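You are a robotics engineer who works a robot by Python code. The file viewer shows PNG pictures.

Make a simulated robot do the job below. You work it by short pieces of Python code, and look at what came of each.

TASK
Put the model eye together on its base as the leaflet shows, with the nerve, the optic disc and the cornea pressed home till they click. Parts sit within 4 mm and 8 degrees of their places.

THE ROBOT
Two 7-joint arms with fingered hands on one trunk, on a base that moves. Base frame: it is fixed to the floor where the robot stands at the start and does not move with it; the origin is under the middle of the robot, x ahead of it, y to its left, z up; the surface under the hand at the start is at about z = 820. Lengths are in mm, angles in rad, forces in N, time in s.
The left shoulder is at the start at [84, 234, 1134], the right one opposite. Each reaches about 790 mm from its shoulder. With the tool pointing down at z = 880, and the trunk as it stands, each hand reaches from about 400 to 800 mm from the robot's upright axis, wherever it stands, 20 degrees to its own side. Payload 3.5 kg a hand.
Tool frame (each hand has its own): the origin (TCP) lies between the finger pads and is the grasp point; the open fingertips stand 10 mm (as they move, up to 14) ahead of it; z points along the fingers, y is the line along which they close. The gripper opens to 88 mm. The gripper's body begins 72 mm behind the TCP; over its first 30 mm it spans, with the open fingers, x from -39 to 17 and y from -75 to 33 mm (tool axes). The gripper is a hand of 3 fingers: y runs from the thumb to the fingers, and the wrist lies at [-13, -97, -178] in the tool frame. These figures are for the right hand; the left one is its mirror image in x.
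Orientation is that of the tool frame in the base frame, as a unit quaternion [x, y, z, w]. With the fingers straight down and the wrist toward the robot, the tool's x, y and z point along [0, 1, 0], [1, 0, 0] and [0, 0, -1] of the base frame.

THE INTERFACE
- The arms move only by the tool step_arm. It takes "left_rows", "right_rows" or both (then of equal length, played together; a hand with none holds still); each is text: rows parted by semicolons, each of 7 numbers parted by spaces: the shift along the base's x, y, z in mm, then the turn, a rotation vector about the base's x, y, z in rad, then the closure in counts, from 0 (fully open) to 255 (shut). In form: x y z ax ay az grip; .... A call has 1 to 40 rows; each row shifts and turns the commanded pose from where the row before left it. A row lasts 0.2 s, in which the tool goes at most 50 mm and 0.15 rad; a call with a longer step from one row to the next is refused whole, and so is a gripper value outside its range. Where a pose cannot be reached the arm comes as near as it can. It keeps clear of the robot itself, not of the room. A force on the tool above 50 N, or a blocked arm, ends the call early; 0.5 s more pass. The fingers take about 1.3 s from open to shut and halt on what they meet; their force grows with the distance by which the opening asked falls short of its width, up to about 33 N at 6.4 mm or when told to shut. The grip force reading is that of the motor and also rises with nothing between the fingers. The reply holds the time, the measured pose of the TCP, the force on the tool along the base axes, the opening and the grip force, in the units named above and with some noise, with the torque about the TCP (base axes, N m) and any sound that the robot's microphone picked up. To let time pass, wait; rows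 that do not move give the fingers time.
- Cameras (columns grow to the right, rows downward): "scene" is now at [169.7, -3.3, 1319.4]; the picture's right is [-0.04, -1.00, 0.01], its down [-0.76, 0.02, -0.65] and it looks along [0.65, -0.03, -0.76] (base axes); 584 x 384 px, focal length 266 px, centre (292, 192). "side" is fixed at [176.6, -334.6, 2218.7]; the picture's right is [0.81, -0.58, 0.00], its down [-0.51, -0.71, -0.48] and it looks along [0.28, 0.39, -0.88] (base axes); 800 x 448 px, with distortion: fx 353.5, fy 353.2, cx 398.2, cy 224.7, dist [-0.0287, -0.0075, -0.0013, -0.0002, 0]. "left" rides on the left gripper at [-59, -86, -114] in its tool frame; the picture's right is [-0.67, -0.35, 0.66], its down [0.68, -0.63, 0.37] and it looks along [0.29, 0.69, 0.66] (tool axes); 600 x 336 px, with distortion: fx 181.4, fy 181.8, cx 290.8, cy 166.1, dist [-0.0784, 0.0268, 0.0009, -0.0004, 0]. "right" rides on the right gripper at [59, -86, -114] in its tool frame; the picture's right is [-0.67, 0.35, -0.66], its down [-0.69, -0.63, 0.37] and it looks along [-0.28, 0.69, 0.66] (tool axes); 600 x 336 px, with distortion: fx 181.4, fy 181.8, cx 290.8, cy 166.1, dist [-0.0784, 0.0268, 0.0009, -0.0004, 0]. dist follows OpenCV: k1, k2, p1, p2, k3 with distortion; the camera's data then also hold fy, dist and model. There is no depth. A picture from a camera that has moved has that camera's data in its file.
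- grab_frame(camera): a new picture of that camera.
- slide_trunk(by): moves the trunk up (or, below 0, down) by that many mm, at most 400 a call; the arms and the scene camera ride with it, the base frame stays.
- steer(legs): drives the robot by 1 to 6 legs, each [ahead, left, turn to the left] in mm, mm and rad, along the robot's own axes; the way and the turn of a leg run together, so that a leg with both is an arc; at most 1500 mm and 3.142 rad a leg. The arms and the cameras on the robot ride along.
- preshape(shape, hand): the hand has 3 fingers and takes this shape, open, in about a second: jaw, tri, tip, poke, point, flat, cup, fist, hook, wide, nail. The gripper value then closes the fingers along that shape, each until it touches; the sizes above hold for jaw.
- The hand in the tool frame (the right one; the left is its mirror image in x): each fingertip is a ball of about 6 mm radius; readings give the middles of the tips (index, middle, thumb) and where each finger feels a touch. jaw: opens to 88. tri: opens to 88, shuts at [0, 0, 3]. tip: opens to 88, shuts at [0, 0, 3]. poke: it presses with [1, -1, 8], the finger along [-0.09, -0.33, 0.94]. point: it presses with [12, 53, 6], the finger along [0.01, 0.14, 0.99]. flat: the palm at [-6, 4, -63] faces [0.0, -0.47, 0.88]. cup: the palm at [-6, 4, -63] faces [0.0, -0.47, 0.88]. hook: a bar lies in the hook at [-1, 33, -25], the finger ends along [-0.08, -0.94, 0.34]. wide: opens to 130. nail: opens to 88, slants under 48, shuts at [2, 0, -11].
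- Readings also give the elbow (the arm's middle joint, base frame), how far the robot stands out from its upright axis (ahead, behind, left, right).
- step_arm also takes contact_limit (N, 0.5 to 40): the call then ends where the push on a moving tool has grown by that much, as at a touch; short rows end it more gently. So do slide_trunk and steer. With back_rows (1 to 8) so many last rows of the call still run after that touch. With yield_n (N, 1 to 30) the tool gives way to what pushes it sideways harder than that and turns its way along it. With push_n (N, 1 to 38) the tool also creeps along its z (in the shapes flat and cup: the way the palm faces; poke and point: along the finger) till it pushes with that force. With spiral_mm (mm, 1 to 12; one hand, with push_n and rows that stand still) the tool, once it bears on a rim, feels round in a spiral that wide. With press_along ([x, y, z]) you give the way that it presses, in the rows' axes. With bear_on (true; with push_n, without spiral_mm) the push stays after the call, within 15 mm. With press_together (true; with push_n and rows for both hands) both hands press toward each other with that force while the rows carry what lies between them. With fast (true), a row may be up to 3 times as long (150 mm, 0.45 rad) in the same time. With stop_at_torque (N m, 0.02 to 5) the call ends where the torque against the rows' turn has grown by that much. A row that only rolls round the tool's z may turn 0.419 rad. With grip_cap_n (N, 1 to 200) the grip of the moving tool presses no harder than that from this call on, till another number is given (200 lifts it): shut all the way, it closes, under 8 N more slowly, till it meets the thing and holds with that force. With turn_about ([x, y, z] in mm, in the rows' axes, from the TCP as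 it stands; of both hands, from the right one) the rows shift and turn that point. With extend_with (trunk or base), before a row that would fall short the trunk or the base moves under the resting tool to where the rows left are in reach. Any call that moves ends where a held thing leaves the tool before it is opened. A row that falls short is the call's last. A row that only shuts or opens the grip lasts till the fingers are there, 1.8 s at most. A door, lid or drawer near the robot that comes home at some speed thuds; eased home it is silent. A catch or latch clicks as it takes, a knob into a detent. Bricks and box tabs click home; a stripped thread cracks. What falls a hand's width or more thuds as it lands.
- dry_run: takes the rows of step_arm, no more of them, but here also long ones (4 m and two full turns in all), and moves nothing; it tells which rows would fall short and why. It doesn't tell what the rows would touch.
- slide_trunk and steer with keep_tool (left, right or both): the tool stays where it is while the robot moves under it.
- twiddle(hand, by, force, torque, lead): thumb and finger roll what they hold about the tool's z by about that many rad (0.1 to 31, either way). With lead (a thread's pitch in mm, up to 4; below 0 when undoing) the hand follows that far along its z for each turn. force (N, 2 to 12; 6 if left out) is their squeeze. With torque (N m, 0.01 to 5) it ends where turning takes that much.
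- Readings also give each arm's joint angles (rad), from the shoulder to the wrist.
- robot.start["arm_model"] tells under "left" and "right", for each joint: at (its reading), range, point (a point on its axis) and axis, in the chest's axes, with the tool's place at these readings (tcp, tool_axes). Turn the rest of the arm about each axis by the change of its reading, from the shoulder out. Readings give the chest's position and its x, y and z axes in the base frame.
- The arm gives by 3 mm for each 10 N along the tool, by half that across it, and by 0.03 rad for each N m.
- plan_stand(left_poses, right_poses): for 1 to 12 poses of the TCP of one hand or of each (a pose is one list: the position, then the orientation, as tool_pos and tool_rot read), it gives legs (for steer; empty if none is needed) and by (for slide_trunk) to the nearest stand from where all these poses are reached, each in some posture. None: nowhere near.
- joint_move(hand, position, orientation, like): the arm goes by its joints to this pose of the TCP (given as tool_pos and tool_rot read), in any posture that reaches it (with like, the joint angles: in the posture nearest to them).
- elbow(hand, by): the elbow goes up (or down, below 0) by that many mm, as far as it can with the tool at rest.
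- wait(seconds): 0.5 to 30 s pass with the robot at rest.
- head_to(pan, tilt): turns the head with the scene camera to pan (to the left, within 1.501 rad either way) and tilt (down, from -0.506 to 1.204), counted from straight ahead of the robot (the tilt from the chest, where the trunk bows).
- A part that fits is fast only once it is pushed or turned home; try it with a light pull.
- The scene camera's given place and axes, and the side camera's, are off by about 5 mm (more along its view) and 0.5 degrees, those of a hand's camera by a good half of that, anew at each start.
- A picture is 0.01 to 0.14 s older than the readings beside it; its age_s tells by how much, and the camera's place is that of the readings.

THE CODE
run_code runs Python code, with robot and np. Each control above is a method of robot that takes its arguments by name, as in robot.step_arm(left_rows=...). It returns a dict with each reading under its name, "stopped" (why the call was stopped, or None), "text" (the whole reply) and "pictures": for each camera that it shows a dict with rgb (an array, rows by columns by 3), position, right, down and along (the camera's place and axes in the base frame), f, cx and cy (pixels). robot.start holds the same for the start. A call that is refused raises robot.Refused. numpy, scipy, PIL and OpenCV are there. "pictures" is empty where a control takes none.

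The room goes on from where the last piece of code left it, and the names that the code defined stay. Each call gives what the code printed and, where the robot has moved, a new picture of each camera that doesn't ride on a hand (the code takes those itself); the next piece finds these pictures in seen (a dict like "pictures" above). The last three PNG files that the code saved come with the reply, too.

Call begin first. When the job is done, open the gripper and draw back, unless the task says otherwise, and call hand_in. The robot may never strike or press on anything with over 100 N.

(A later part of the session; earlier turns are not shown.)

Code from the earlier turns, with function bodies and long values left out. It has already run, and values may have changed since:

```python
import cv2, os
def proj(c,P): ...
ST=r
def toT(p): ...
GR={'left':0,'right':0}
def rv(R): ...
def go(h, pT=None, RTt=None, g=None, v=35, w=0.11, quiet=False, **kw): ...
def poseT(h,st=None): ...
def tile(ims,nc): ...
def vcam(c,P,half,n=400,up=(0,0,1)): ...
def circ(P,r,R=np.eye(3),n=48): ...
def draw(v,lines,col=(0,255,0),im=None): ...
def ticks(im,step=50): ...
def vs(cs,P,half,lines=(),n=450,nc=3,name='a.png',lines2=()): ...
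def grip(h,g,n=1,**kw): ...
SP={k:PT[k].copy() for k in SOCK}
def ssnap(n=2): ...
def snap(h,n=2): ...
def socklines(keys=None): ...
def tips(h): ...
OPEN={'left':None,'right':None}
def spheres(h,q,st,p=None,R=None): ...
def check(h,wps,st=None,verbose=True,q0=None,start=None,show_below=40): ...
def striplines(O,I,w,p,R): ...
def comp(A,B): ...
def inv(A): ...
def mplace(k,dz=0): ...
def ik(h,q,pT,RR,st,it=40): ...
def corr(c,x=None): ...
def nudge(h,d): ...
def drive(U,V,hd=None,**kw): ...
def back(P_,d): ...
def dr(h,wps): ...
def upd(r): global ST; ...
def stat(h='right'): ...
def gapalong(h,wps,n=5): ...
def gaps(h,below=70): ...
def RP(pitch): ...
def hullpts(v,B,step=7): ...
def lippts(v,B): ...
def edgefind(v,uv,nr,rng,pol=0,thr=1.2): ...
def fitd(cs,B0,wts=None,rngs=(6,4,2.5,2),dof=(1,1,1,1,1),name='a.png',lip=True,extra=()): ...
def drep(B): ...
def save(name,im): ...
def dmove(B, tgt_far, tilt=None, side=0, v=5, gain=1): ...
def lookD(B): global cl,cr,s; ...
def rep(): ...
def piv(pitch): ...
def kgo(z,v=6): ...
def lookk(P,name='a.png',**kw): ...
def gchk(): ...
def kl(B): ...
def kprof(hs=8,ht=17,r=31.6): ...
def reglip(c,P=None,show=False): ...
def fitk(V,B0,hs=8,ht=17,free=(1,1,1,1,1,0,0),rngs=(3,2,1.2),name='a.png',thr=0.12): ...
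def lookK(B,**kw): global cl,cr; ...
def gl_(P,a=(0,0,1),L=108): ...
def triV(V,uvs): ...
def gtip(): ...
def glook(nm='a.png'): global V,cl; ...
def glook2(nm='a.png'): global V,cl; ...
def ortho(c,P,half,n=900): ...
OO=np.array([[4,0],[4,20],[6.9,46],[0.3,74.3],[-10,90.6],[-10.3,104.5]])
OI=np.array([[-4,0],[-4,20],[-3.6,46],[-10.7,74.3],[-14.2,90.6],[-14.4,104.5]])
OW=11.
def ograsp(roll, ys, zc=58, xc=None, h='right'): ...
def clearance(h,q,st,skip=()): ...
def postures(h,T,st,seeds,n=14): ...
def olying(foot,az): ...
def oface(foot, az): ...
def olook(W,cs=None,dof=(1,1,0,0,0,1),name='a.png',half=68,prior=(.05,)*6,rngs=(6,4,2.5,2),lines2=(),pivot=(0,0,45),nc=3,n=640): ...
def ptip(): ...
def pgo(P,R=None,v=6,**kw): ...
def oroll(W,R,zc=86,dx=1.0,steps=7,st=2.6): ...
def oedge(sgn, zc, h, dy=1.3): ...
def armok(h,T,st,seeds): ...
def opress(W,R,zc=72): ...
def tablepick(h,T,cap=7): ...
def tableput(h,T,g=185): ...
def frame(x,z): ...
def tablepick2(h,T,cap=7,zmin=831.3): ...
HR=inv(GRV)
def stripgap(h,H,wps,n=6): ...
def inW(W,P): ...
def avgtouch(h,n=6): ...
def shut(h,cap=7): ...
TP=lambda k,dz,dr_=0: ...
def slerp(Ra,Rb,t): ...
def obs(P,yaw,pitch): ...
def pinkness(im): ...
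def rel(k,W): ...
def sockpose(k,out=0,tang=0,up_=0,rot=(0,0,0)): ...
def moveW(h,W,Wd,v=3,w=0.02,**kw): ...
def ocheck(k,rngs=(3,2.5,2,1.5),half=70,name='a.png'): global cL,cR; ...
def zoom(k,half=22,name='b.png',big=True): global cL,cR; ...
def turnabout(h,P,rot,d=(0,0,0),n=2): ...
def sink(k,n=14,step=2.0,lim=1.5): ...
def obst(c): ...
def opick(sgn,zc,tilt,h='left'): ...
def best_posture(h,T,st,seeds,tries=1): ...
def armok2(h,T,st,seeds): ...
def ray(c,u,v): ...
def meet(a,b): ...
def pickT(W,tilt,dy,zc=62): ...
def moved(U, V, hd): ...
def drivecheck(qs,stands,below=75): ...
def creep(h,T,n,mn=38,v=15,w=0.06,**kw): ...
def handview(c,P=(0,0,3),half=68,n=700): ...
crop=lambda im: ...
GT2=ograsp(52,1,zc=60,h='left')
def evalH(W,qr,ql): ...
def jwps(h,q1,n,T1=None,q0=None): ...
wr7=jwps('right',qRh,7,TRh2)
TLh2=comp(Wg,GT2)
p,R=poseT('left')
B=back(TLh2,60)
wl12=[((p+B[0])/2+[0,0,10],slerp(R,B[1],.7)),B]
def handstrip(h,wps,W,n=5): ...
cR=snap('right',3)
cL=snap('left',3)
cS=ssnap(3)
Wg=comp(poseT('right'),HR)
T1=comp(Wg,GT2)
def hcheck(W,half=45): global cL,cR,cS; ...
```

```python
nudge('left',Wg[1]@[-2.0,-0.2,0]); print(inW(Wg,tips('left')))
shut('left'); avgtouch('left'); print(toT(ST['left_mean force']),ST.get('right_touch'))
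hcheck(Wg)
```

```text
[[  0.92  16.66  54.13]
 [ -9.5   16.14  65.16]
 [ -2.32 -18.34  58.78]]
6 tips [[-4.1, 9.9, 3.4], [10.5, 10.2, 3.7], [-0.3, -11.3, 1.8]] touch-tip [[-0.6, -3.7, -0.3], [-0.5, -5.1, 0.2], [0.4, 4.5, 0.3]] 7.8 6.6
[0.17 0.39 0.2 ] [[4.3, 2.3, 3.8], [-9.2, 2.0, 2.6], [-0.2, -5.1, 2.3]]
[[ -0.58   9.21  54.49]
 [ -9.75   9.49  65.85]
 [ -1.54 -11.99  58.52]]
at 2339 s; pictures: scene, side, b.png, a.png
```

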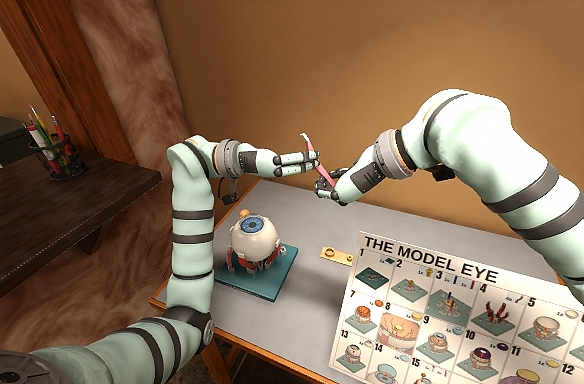

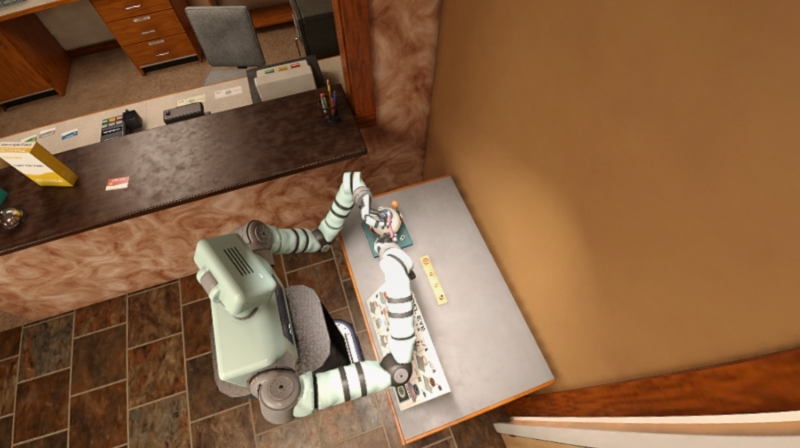

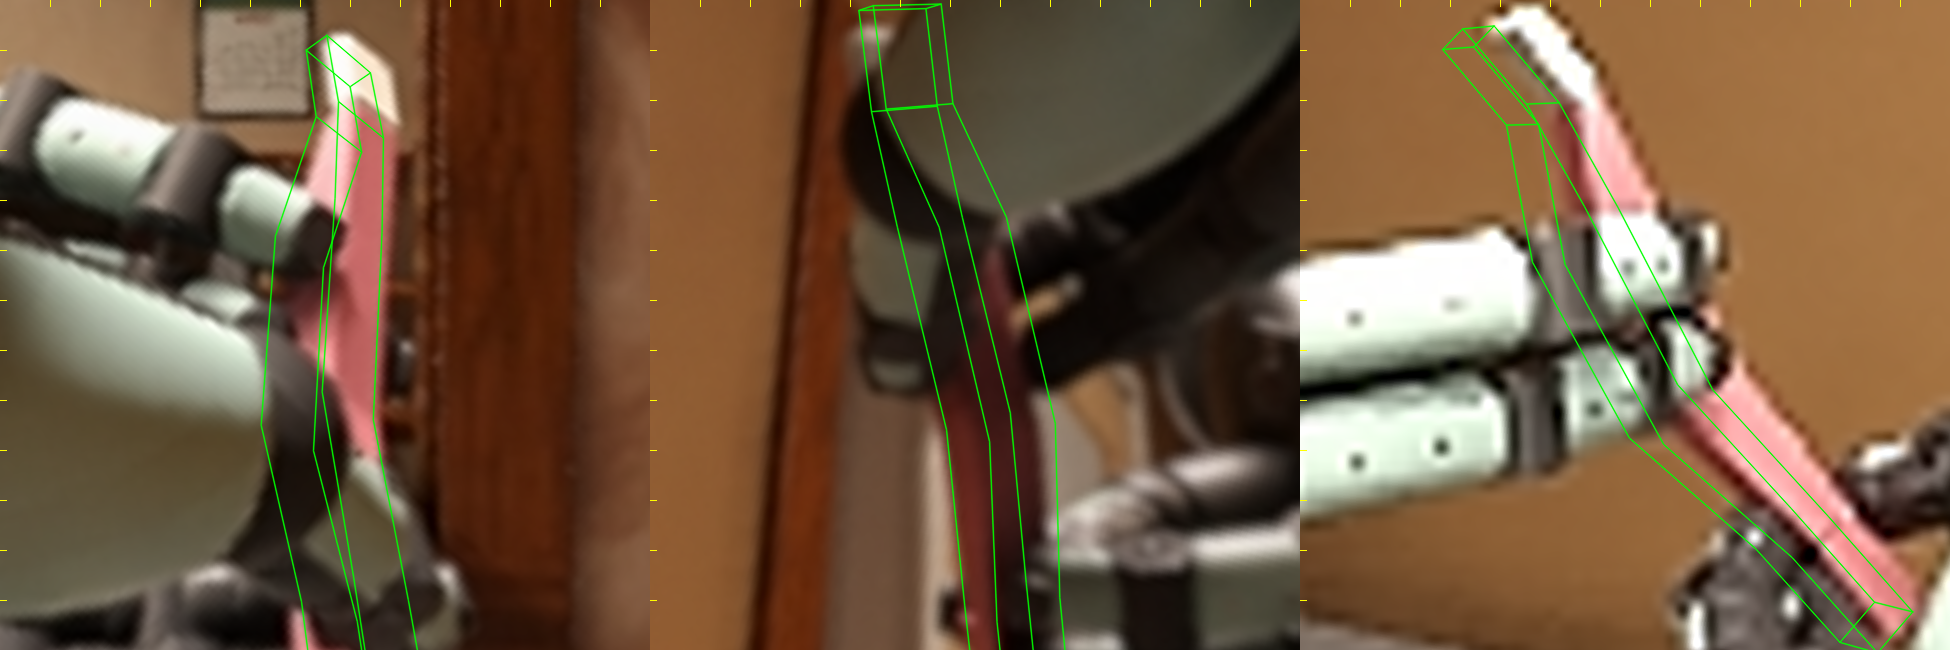

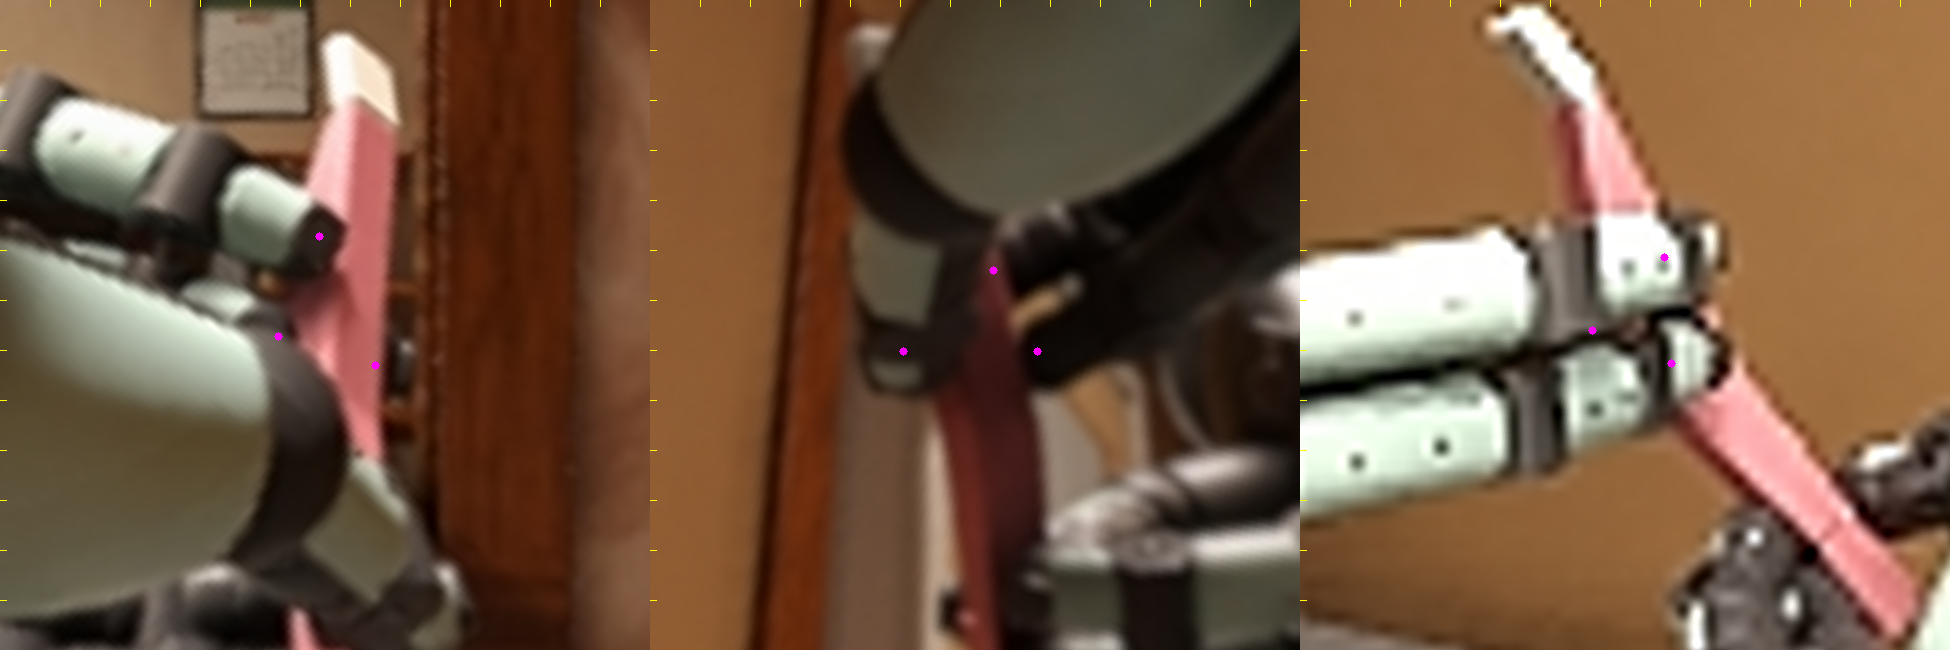

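```python
grip('right',200,4); avgtouch('left',2); print(ST.get('right_touch'),ST['right_opening'])
assert ST.get('left_touch') and ST['left_opening']>5
grip('right',180,3); TRn=poseT('right'); assert dr('right',[back(TRn,45)])
go('right',*back(TRn,45),v=8,contact_limit=2.5,quiet=True); print(ST['left_opening'],ST.get('left_touch'))
cR=snap('right',3); cL=snap('left',3); cS=ssnap(3)
W0=(Wg[0]+Wg[1]@[-2.2,-1,0],Wg[1])
Wf=olook(W0,[cR,cL],dof=(1,)*6,prior=(.15,)*3+(.3,)*3,lines2=striplines(OO,OI,OW,*W0),rngs=(3,2.5,2,1.5),n=800)
print(comp(inv(W0),Wf)[0],np.degrees(rv(comp(inv(W0),Wf)[1])))
vs([cS],Wf[0]+Wf[1]@[0,0,52],70,lines=striplines(OO,OI,OW,*Wf),n=700,name='b.png')
```

```text
2 tips [[-5.0, 8.9, 3.0], [9.0, 9.7, 3.5], [-0.3, -11.3, 1.8]] touch-tip [[-0.5, -2.7, 0.6], [0.1, -3.4, -1.2], [-0.4, 6.0, -0.1]] 8.8 6.5
None 20.3
every row is in reach
9.3 [[-4.8, 6.6, 3.1], [8.9, 6.0, 2.9], [0.1, -6.3, 2.3]]
edge fit: n [151, 79] median px 0.2 grow [ 0.35 -0.42]
foot [ 422.66  216.03 1184.78] az 98.7 x [-0.78  0.42 -0.47] y [-0.62 -0.63  0.47]
[ 2.23  2.04 -0.94] [3.52 0.11 0.13]
at 2345 s; pictures: scene, side, a.png, b.png
```

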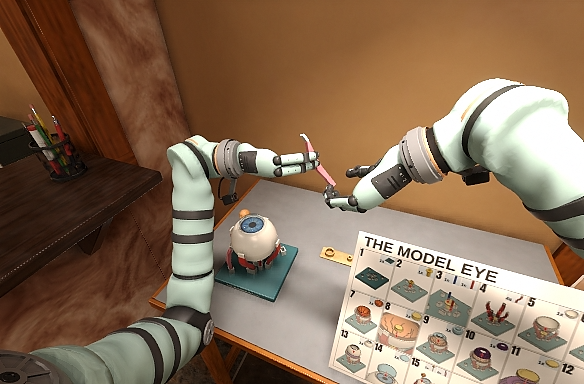

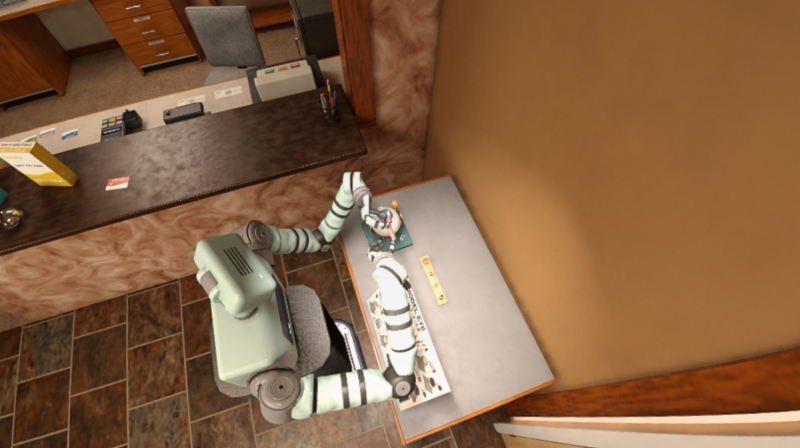

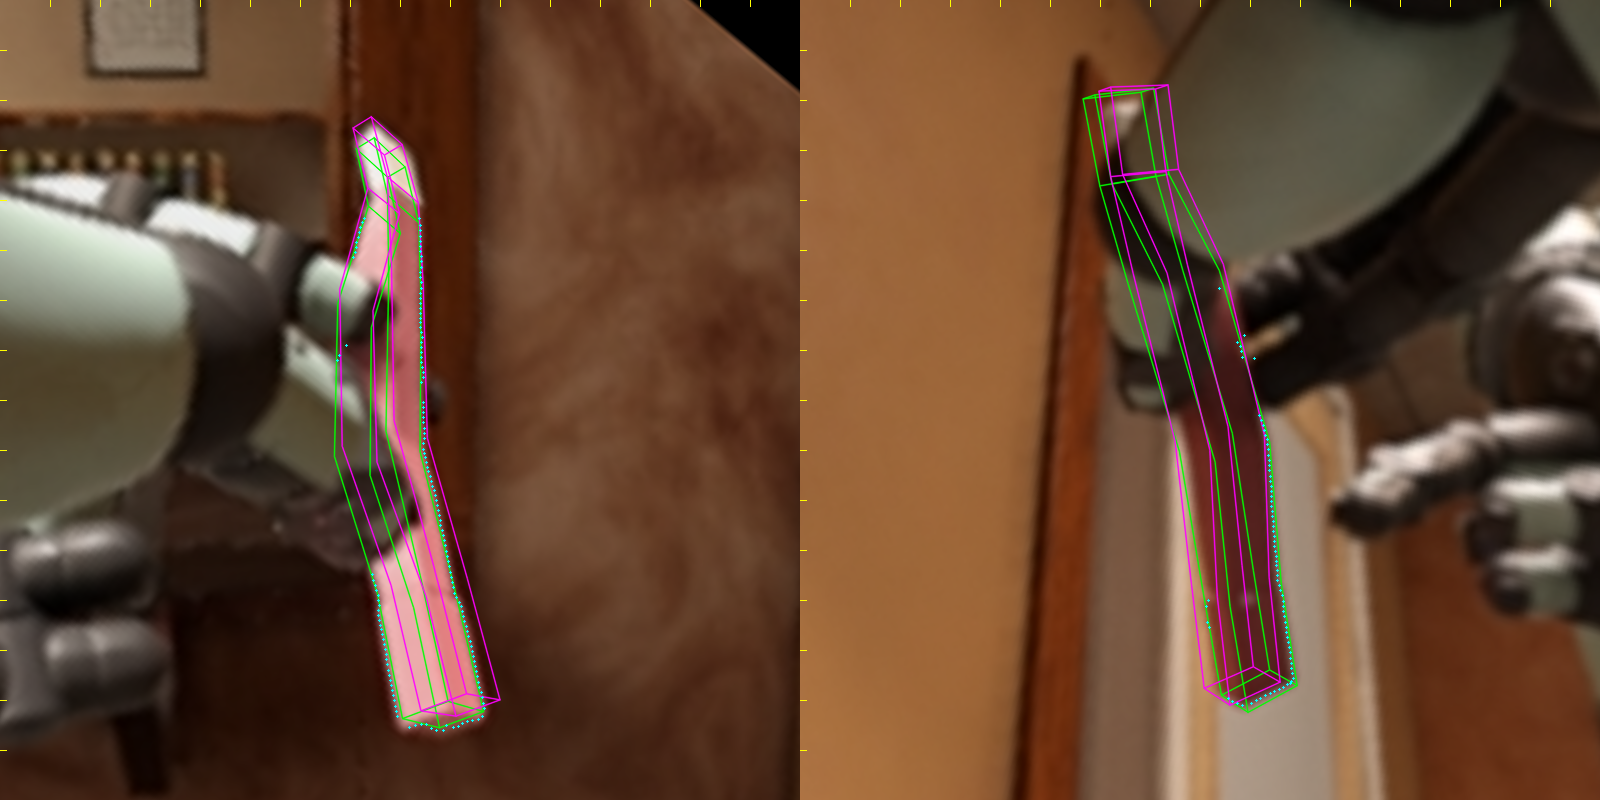

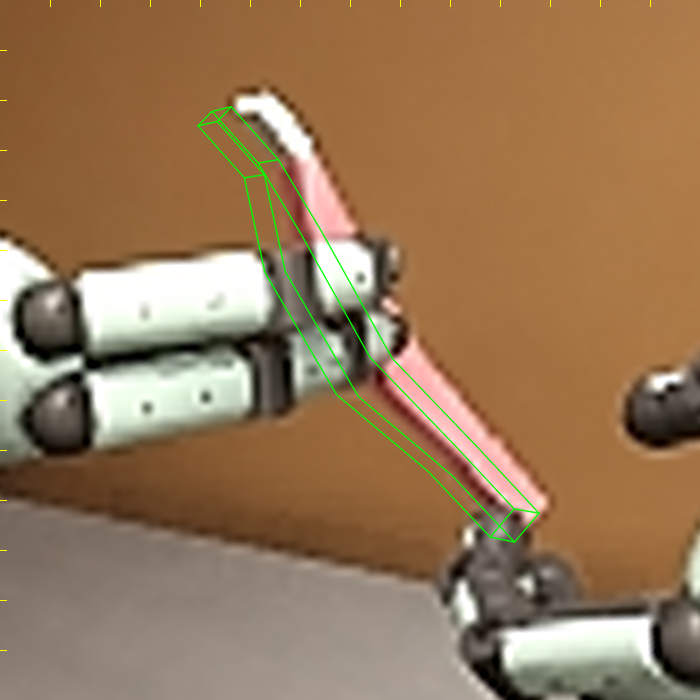

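```python
Wm=((W0[0]+Wf[0]*2)/3,slerp(W0[1],Wf[1],.6)); Wm=(Wm[0]+Wm[1]@[-0.8,0,0.7],Wm[1])
HL=comp(inv(poseT('left')),Wm); print(comp(inv(GT2),inv(HL))[0],np.degrees(rv(comp(inv(GT2),inv(HL))[1])))
TRn=poseT('right'); qpark=np.array([1.5,1.3,-0.9,2.0,1.9,-1.4,-0.3])
w_=[back(TRn,30)]; o=check('right',w_); w_+=jwps('right',qpark,4,q0=o[0][2]); o=check('right',w_,show_below=80); ok=dr('right',w_); gapalong('right',w_,n=2); handstrip('right',w_,Wm,n=2)
if ok:
    for x_ in w_: creep('right',x_,1,v=22,w=0.09,mn=45)
print(ST.get('left_touch'))
```

```text
[-0.69  1.31  0.96] [1.53 0.24 1.66]
[ 373.  173. 1229.] ik 0.000 {} elb [ 290. -210. 1202.] q [ 1.33  0.57 -0.62  1.91  2.02 -1.52 -1.31]
[ 373.  173. 1229.] ik 0.000 {} elb [ 290. -210. 1202.] q [ 1.33  0.57 -0.62  1.91  2.02 -1.52 -1.31]
[ 403.  116. 1226.] ik 0.000 {} elb [ 279. -250. 1227.] q [ 1.36  0.73 -0.65  1.95  1.99 -1.54 -1.02]
[ 430.   51. 1226.] ik 0.000 {} elb [ 261. -289. 1247.] q [ 1.37  0.89 -0.68  1.97  1.96 -1.56 -0.75]
[ 447.  -18. 1232.] ik 0.000 {} elb [ 235. -325. 1266.] q [ 1.37  1.05 -0.69  1.99  1.93 -1.58 -0.49]
[ 453.  -88. 1243.] ik 0.000 {} elb [ 201. -359. 1283.] q [ 1.36  1.22 -0.68  2.01  1.91 -1.58 -0.23]
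every row is in reach
min gap (43, 'finger', 'finger', [382.0, 183.0, 1223.0])
hand-strip gaps [54, 69, 74, 85, 108, 136, 164, 194, 227, 261]
[ 371.  173. 1229.] [ 1.33  0.57 -0.62  1.92  2.01 -1.51 -1.31] [ 291. -212. 1200.] {} 1232.3
[ 404.  116. 1226.] [ 1.36  0.72 -0.65  1.94  1.99 -1.55 -1.02] [ 283. -249. 1222.] {} 1231.8
[ 431.   52. 1225.] [ 1.37  0.88 -0.68  1.96  1.96 -1.56 -0.76] [ 261. -290. 1243.] {} 1231.8
[ 445.  -18. 1232.] [ 1.38  1.05 -0.7   1.99  1.93 -1.57 -0.48] [ 236. -329. 1265.] {} 1231.8
[ 452.  -88. 1243.] [ 1.35  1.21 -0.67  2.01  1.9  -1.59 -0.22] [ 202. -359. 1281.] {} 1232.4
[[-5.0, 5.6, 2.5], [9.0, 5.0, 3.0], [-0.2, -7.0, 2.4]]
at 2353 s; pictures: scene, side
```

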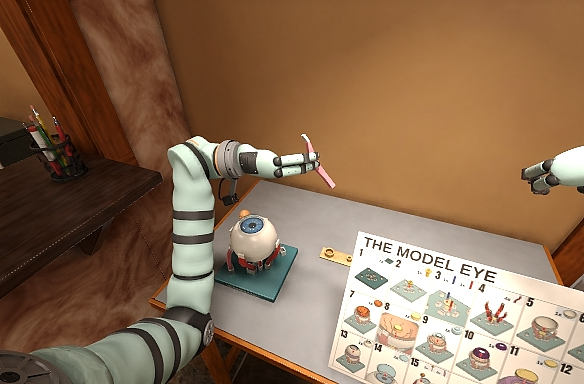

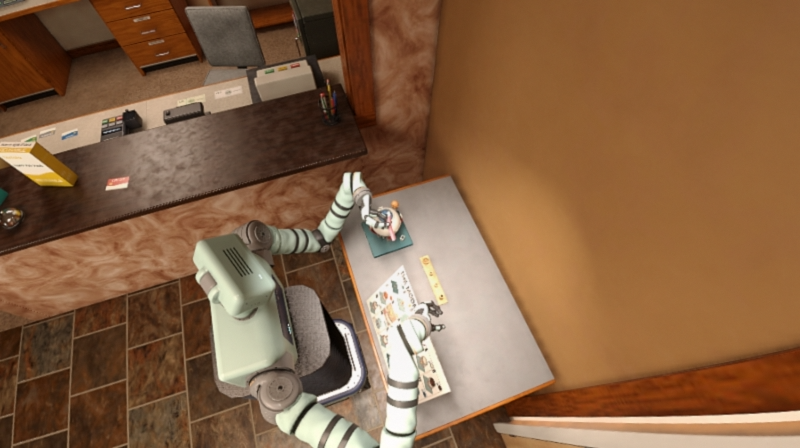

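```python
drivecheck({h:ST[h+'_joint angles'] for h in ('left','right')},[(15,55,0)],below=90)
drive(15,55,None); upd(robot.head_to(pan=0.55,tilt=0.85))
OPEN['left']=None
Tpre=TP('oNE',140,45); qpre,e=ik('left',[1.29,0.53,-1.64,1.04,1.85,-2.45,2.29],*Tpre,ST); print(Tpre,qpre,e)
for dz,dr_ in ((80,30),(40,15),(0,0)):
    q_,e=ik('left',qpre,*TP('oNE',dz,dr_),ST); print(dz,q_,e,{k:v for k,v in clearance('left',q_,ST).items() if v[0]<70})
qmid=np.array([1.0,0.9,-0.55,1.6,1.9,-1.8,0.5])
wl13=jwps('left',qmid,4); wl13+=jwps('left',qpre,4,Tpre,q0=qmid)
o=check('left',wl13+[TP('oNE',80,30),TP('oNE',40,15),TP('oNE',0)],show_below=70); dr('left',wl13); stripgap('left',HL,wl13); gapalong('left',wl13,n=2)
```

```text
(15, 55, 0) {'left': {}, 'right': {}} [ 237.  347. 1001.] [ 472.  209. 1233.]
robot [17.28 51.79  0.01]  ['left_touch: [[-5.0, 4.4, 2.9], [9.6, 5.3, 2.9], [-0.5, -6.5, 1.7]]', 'stops so far: 1']
(array([ 544.58,  334.77, 1039.68]), array([[-0.43,  0.68, -0.59],
       [ 0.44,  0.73,  0.52],
       [ 0.79, -0.04, -0.61]])) [ 1.57  0.58 -1.66  1.07  2.25 -2.71  2.34] 0.0013691678712259108
80 [ 1.43  0.57 -1.59  1.06  2.07 -2.64  2.32] 0.000834211721074891 {}
40 [ 1.33  0.56 -1.56  1.06  1.94 -2.57  2.29] 0.0005450870006897515 {'leaflet': (65, 'fore')}
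0 [ 1.23  0.54 -1.52  1.03  1.79 -2.49  2.24] 9.187004407260059e-05 {'leaflet': (59, 'wrist'), 'mE': (59, 'palm'), 'mN': (58, 'knuckle'), 'eye': (50, 'knuckle')}
[ 487.  171. 1199.] ik 0.000 {} elb [ 263.  385. 1038.] q [ 0.72  0.39  0.18  1.88  2.21 -1.8  -0.75]
[ 501.  167. 1152.] ik 0.000 {} elb [ 279.  415. 1075.] q [ 0.82  0.55 -0.05  1.79  2.11 -1.82 -0.32]
[ 518.  199. 1105.] ik 0.000 {} elb [ 287.  441. 1111.] q [ 0.9   0.69 -0.26  1.7   2.   -1.87  0.12]
[ 537.  265. 1068.] ik 0.000 {} elb [ 285.  465. 1141.] q [ 0.95  0.82 -0.43  1.61  1.89 -1.94  0.55]
[ 517.  253. 1022.] ik 0.000 {} elb [ 310.  440. 1163.] q [ 1.1   0.79 -0.74  1.48  1.99 -2.13  1.01]
[508. 265. 999.] ik 0.000 {'leaflet': (57, 'cam')} elb [ 333.  411. 1190.] q [ 1.26  0.74 -1.05  1.35  2.09 -2.32  1.46]
[ 517.  295. 1002.] ik 0.000 {'leaflet': (57, 'cam')} elb [ 350.  379. 1224.] q [ 1.44  0.67 -1.39  1.22  2.19 -2.5   1.9 ]
[ 545.  335. 1040.] ik 0.000 {} elb [ 360.  341. 1261.] q [ 1.62  0.59 -1.74  1.09  2.27 -2.63  2.3 ]
[534. 345. 980.] ik 0.001 {'mE': (54, 'finger'), 'mN': (52, 'finger'), 'eye': (41, 'finger')} elb [ 357.  350. 1220.] q [ 1.48  0.58 -1.7   1.09  2.11 -2.55  2.29]
[523. 355. 940.] ik 0.001 {'leaflet': (67, 'fore'), 'sock': (66, 'finger'), 'mE': (38, 'finger'), 'mN': (33, 'finger'), 'eye': (16, 'finger')} elb [ 352.  357. 1193.] q [ 1.39  0.57 -1.68  1.09  1.99 -2.49  2.27]
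[512. 366. 900.] ik 0.001 {'leaflet': (59, 'wrist'), 'sock': (26, 'finger'), 'mE': (28, 'finger'), 'mN': (24, 'finger'), 'eye': (9, 'finger'), 'ftable': (67, 'finger')} elb [ 345.  361. 1167.] q [ 1.31  0.56 -1.66  1.07  1.87 -2.4   2.24]
every row is in reach
strip gaps {'leaflet': (32, [470.0, 155.0, 1098.0])}
min gap (232, 'finger', 'wrist', [531.0, 315.0, 1021.0])
at 2355 s; pictures: scene, side
```

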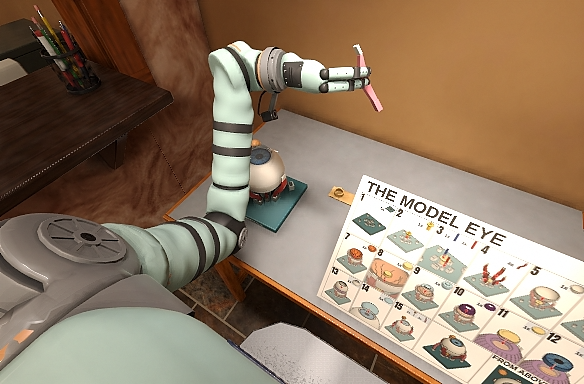

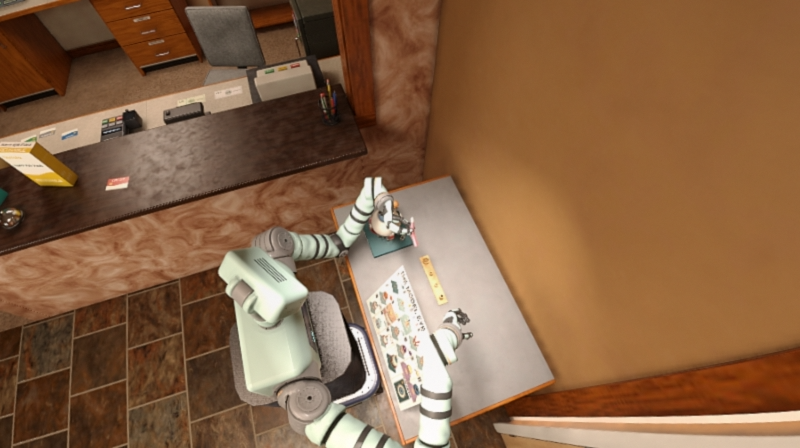

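```python
offs=[(20,40,5),(35,65,15),(35,55,15),(25,10,10),(35,15,20),(40,10,20),(30,0,15),(5,-5,-10)]
wl14=[(p+np.array(o_),R) for (p,R),o_ in zip(wl13,offs)]
o=check('left',wl14,show_below=75); assert dr('left',wl14); stripgap('left',HL,wl14)
for x_ in wl14: creep('left',x_,1,v=16,w=0.075,mn=45)
print(ST.get('left_touch'))
```

```text
[ 507.  211. 1204.] ik 0.000 {} elb [ 267.  407. 1055.] q [ 0.75  0.48  0.22  1.75  2.32 -1.85 -0.81]
[ 536.  232. 1167.] ik 0.000 {} elb [ 285.  442. 1107.] q [ 0.88  0.67 -0.    1.57  2.28 -1.9  -0.45]
[ 553.  254. 1120.] ik 0.000 {} elb [ 292.  454. 1138.] q [ 0.96  0.77 -0.23  1.49  2.11 -1.91 -0.04]
[ 562.  275. 1078.] ik 0.000 {} elb [ 297.  458. 1157.] q [ 1.03  0.82 -0.46  1.47  1.9  -1.92  0.46]
[ 552.  268. 1042.] ik 0.000 {} elb [ 325.  425. 1183.] q [ 1.19  0.76 -0.74  1.28  2.   -2.13  0.88]
[ 548.  275. 1019.] ik 0.000 {} elb [ 345.  385. 1203.] q [ 1.33  0.66 -1.03  1.1   2.05 -2.32  1.3 ]
[ 547.  295. 1017.] ik 0.000 {} elb [ 357.  353. 1223.] q [ 1.46  0.59 -1.33  1.02  2.12 -2.51  1.77]
[ 550.  330. 1030.] ik 0.000 {} elb [ 361.  333. 1248.] q [ 1.58  0.55 -1.71  1.03  2.22 -2.64  2.28]
every row is in reach
strip gaps {}
[ 508.  211. 1205.] [ 0.75  0.49  0.21  1.75  2.32 -1.83 -0.82] [ 270.  411. 1056.] {} 1234.0
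[ 536.  233. 1166.] [ 0.88  0.68 -0.01  1.57  2.28 -1.89 -0.45] [ 284.  443. 1107.] {} 1232.7
[ 554.  252. 1119.] [ 0.96  0.76 -0.23  1.49  2.1  -1.9  -0.04] [ 292.  456. 1137.] {} 1234.4
[ 562.  276. 1079.] [ 1.03  0.83 -0.46  1.47  1.9  -1.91  0.45] [ 299.  461. 1158.] {} 1234.4
[ 552.  268. 1041.] [ 1.19  0.77 -0.75  1.3   1.99 -2.11  0.88] [ 324.  430. 1182.] {} 1234.4
[ 547.  275. 1019.] [ 1.34  0.67 -1.04  1.11  2.05 -2.31  1.3 ] [ 343.  390. 1205.] {} 1233.7
[ 546.  296. 1018.] [ 1.46  0.6  -1.33  1.03  2.12 -2.5   1.77] [ 358.  356. 1225.] {} 1233.8
[ 550.  330. 1030.] [ 1.61  0.55 -1.78  1.03  2.21 -2.54  2.22] [ 362.  327. 1256.] {} 1234.3
[[-4.3, 6.2, 2.8], [9.3, 4.2, 3.0], [0.1, -7.3, 3.4]]
at 2373 s; pictures: scene, side
```

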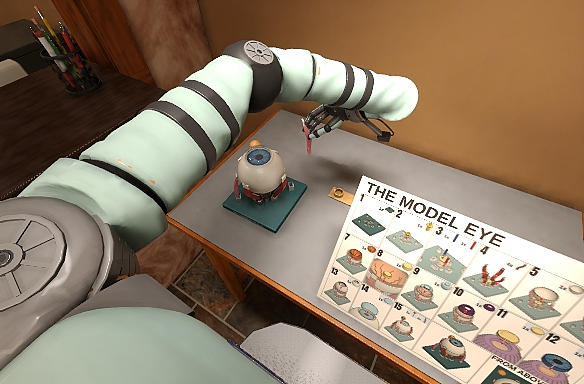

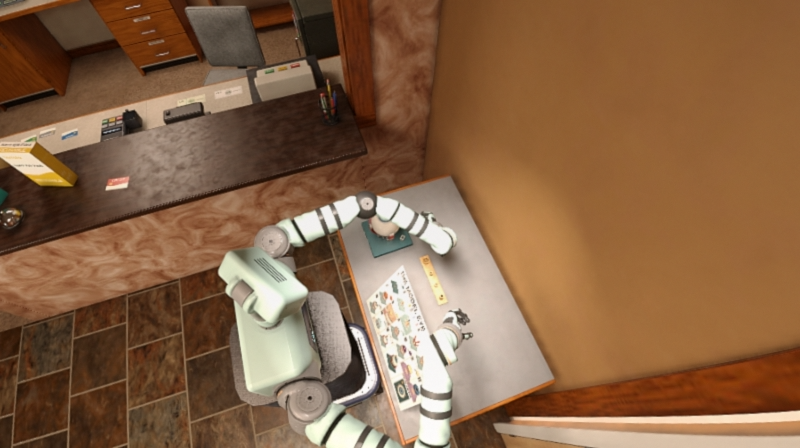

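```python
print(obst(np.array([543,216,925.])))
w_=[TP('oNE',80,32),TP('oNE',45,22)]; o=check('left',w_+[TP('oNE',0)],show_below=70); assert dr('left',w_)
for x_ in w_: creep('left',x_,1,v=10,w=0.05,mn=22,contact_limit=3)
cL=snap('left',3); cS=ssnap(4); Wg=comp(poseT('left'),HL); rel('oNE',Wg)
vs([cL,cS],SP['oNE']+[8,-8,55],85,lines=striplines(OO,OI,OW,*Wg),lines2=socklines(['oNE']),n=900)
```

```text
{'leaflet': np.float64(105.50142714677708), 'counter': np.float64(477.69655640374884), 'lwall': np.float64(574.0), 'bwall': np.float64(332.0), 'table': np.float64(105.0), 'gland': np.float64(249.4230658182583), 'sock': np.float64(146.4184016890743), 'mE': np.float64(149.64323826417345), 'mN': np.float64(193.68573472521234), 'mW': np.float64(270.6012251393804), 'mS': np.float64(240.81143738917024), 'eye': np.float64(159.25587869566615), 'poSW': np.float64(273.7734202015591), 'door': np.float64(651.4598989960932)}
[535. 344. 980.] ik 0.001 {'mE': (56, 'finger'), 'mN': (54, 'finger'), 'eye': (42, 'finger')} elb [ 360.  342. 1226.] q [ 1.51  0.56 -1.77  1.08  2.1  -2.46  2.24]
[528. 351. 945.] ik 0.001 {'leaflet': (66, 'fore'), 'mE': (44, 'finger'), 'mN': (39, 'finger'), 'eye': (23, 'finger')} elb [ 357.  345. 1203.] q [ 1.44  0.55 -1.76  1.06  2.01 -2.4   2.22]
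[512. 366. 900.] ik 0.001 {'leaflet': (59, 'wrist'), 'sock': (26, 'finger'), 'mE': (28, 'finger'), 'mN': (24, 'finger'), 'eye': (9, 'finger'), 'ftable': (67, 'finger')} elb [ 349.  354. 1176.] q [ 1.35  0.55 -1.76  1.06  1.9  -2.31  2.2 ]
every row is in reach
[534. 345. 980.] [ 1.52  0.56 -1.79  1.07  2.11 -2.45  2.23] [ 361.  342. 1230.] {'leaflet': (73, 'fore'), 'mE': (54, 'finger'), 'mN': (54, 'finger'), 'eye': (41, 'finger')} 1234.3
[529. 349. 944.] [ 1.45  0.54 -1.78  1.05  2.01 -2.38  2.21] [ 355.  343. 1207.] {'leaflet': (63, 'fore'), 'sock': (73, 'finger'), 'mE': (44, 'finger'), 'mN': (41, 'finger'), 'eye': (25, 'finger')} 1234.3
in socket frame: foot (out,tang,up) [24.29  0.33 43.91] rot [ 0.21 -0.4  -0.16] tip [23.56 -0.03 43.82]
at 2378 s; pictures: scene, side, a.png
```

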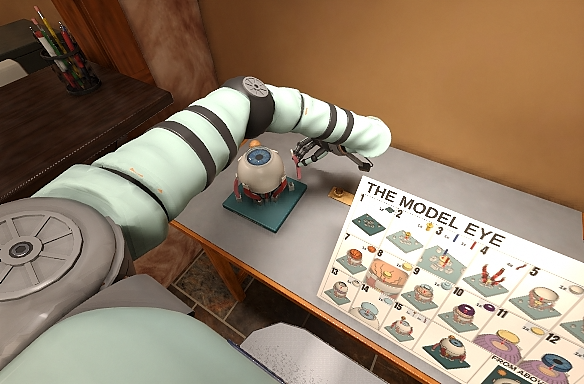

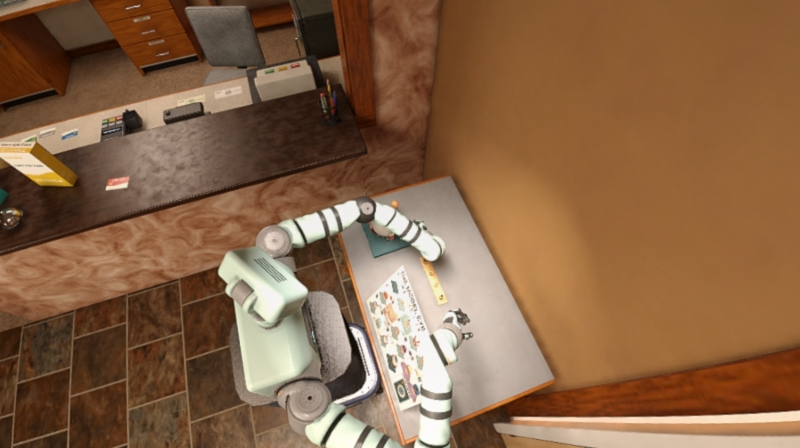

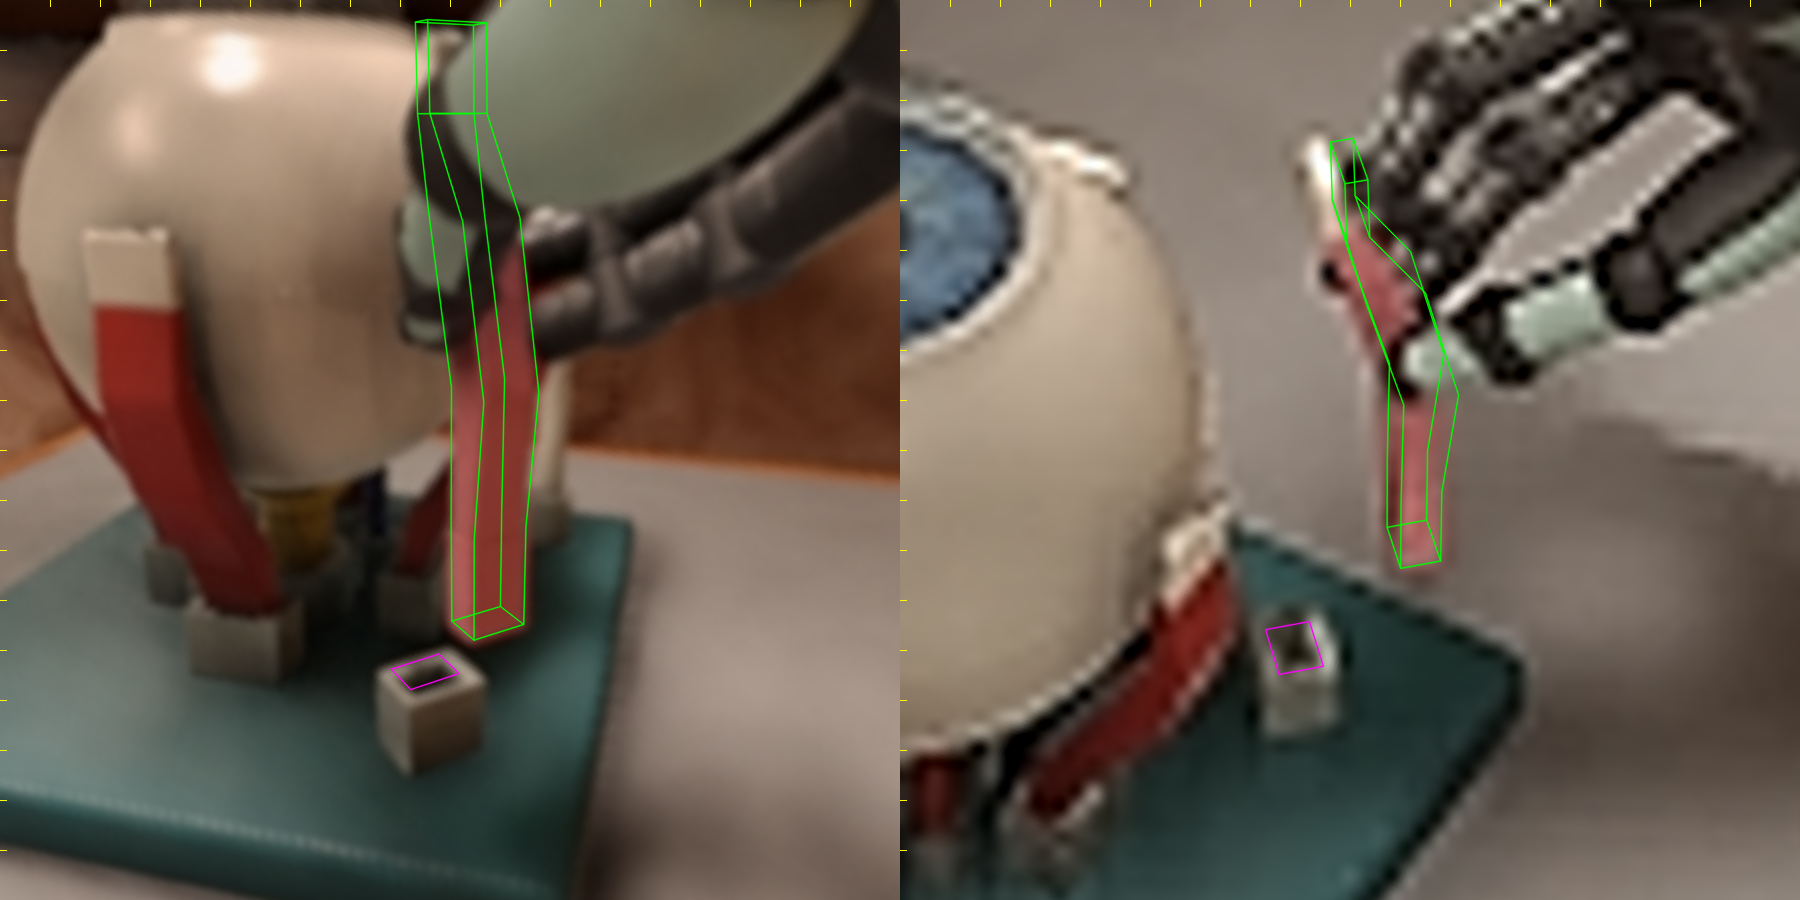

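```python
Wc=sockpose('oNE',24.2,0.3,43.4,(-1.3,-2.7,0)); HL=comp(inv(poseT('left')),Wc); Mk=mplace('oNE')[1]
go('left',*comp(sockpose('oNE',10,0.8,28,(0,1.8,0)),inv(HL)),v=4,w=0.02,quiet=True,contact_limit=2)
go('left',*comp(sockpose('oNE',1.5,0.8,25,(0,1.8,0)),inv(HL)),v=2,w=0.02,quiet=True,contact_limit=2)
def zoom2(k,half=22,name='b.png'):
    global cL,cS
    cL=snap('left',3); cS=ssnap(5); Wg=comp(poseT('left'),HL); rel(k,Wg)
    V1=[vcam(corr(c),SP[k]+[0,0,4],half,600) for c in (cL,cS)]; V2=[vcam(corr(c),SP[k]+[0,0,50],70,600) for c in (cL,cS)]
    save(name,tile([ticks(draw(v,socklines([k]),(255,0,255),v['rgb'].copy())) for v in V1]+[ticks(draw(v,striplines(OO,OI,OW,*Wg),im=v['rgb'].copy())) for v in V2],2))
zoom2('oNE'); print(gaps('left',70))
```

```text
in socket frame: foot (out,tang,up) [ 1.51  0.62 24.54] rot [-0.33  1.88  0.02] tip [ 4.95  1.22 24.89]
{'leaflet': (58, 'fore'), 'sock': (53, 'finger'), 'mE': (30, 'finger'), 'mN': (30, 'finger'), 'eye': (8, 'finger')}
at 2380 s; pictures: scene, side, b.png
```

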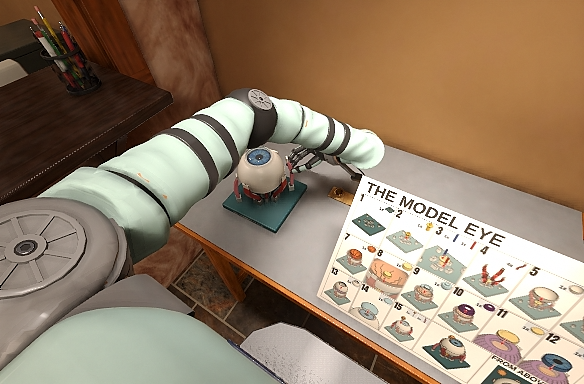

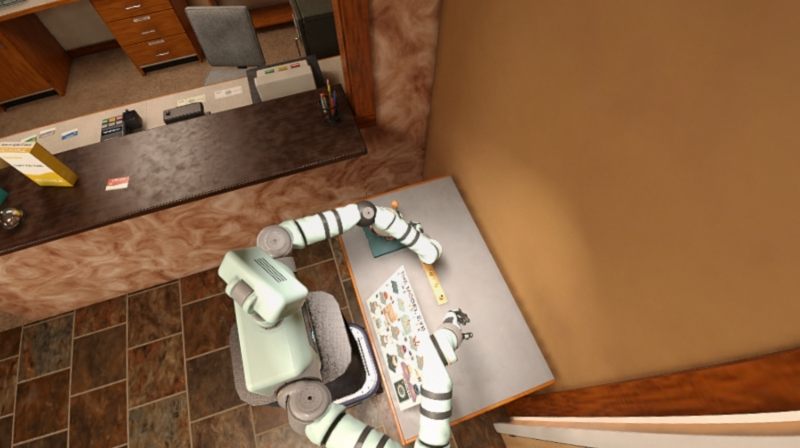

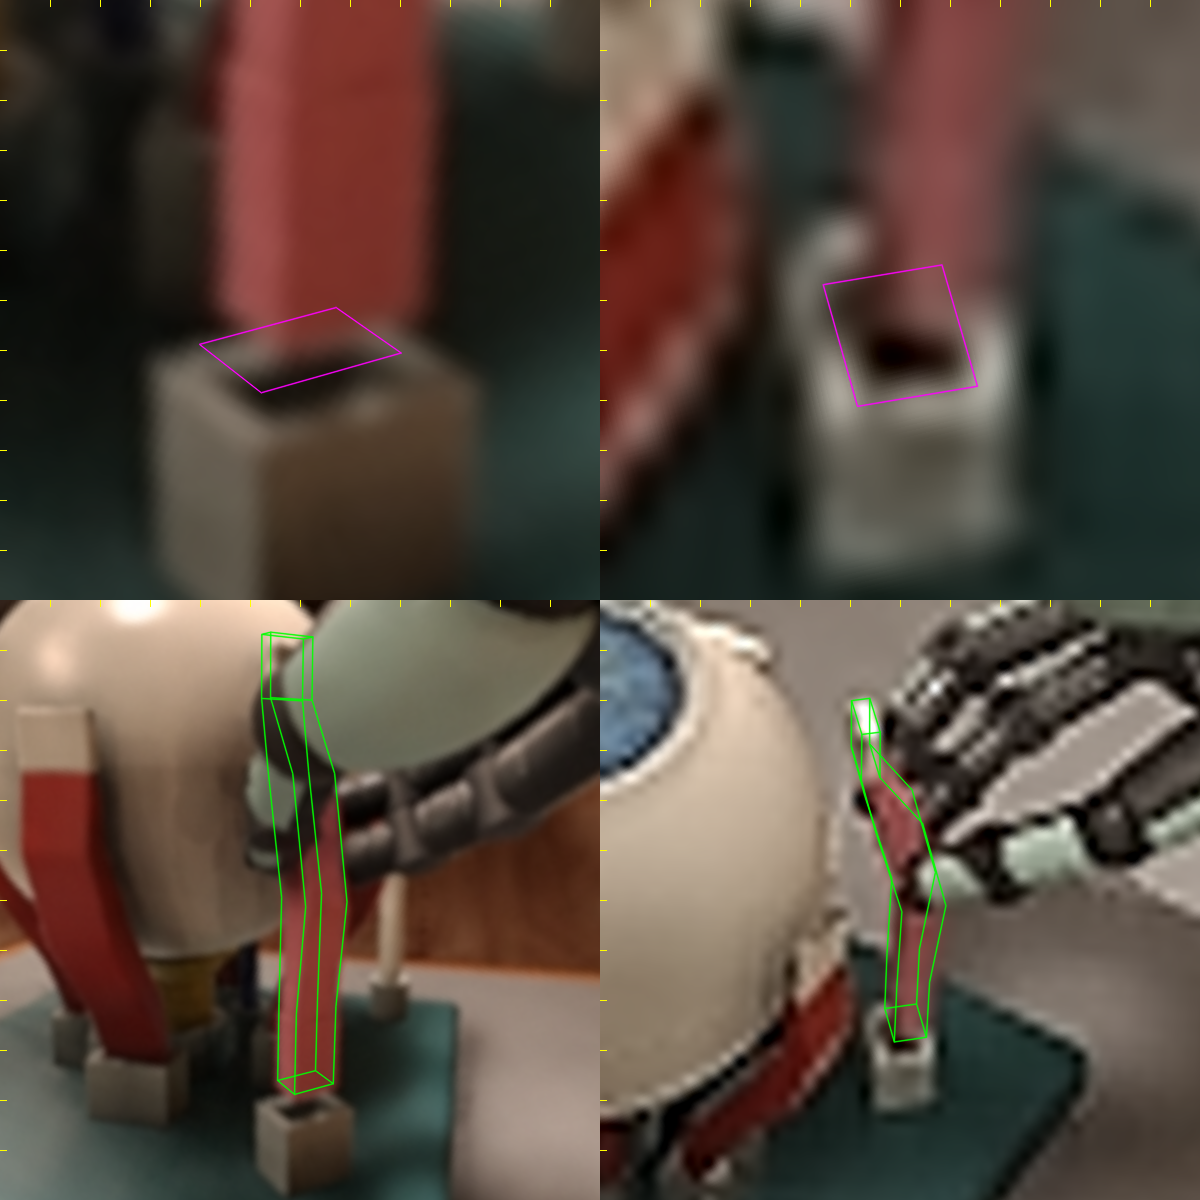

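```python
nudge('left',Mk@[-1.5,0.3,-1.2]); stat('left'); zoom2('oNE',name='a.png')
```

```text
[ 58.82 -55.51 923.9 ] F [0.28 0.08 0.  ] [[-5.5, 6.0, 3.8], [8.2, 5.5, 2.7], [0.0, -6.9, 2.5]] 8.0
in socket frame: foot (out,tang,up) [-0.11  0.41 23.94] rot [-0.33  1.88  0.02] tip [ 3.32  1.01 24.29]
at 2381 s; pictures: scene, side, a.png
```

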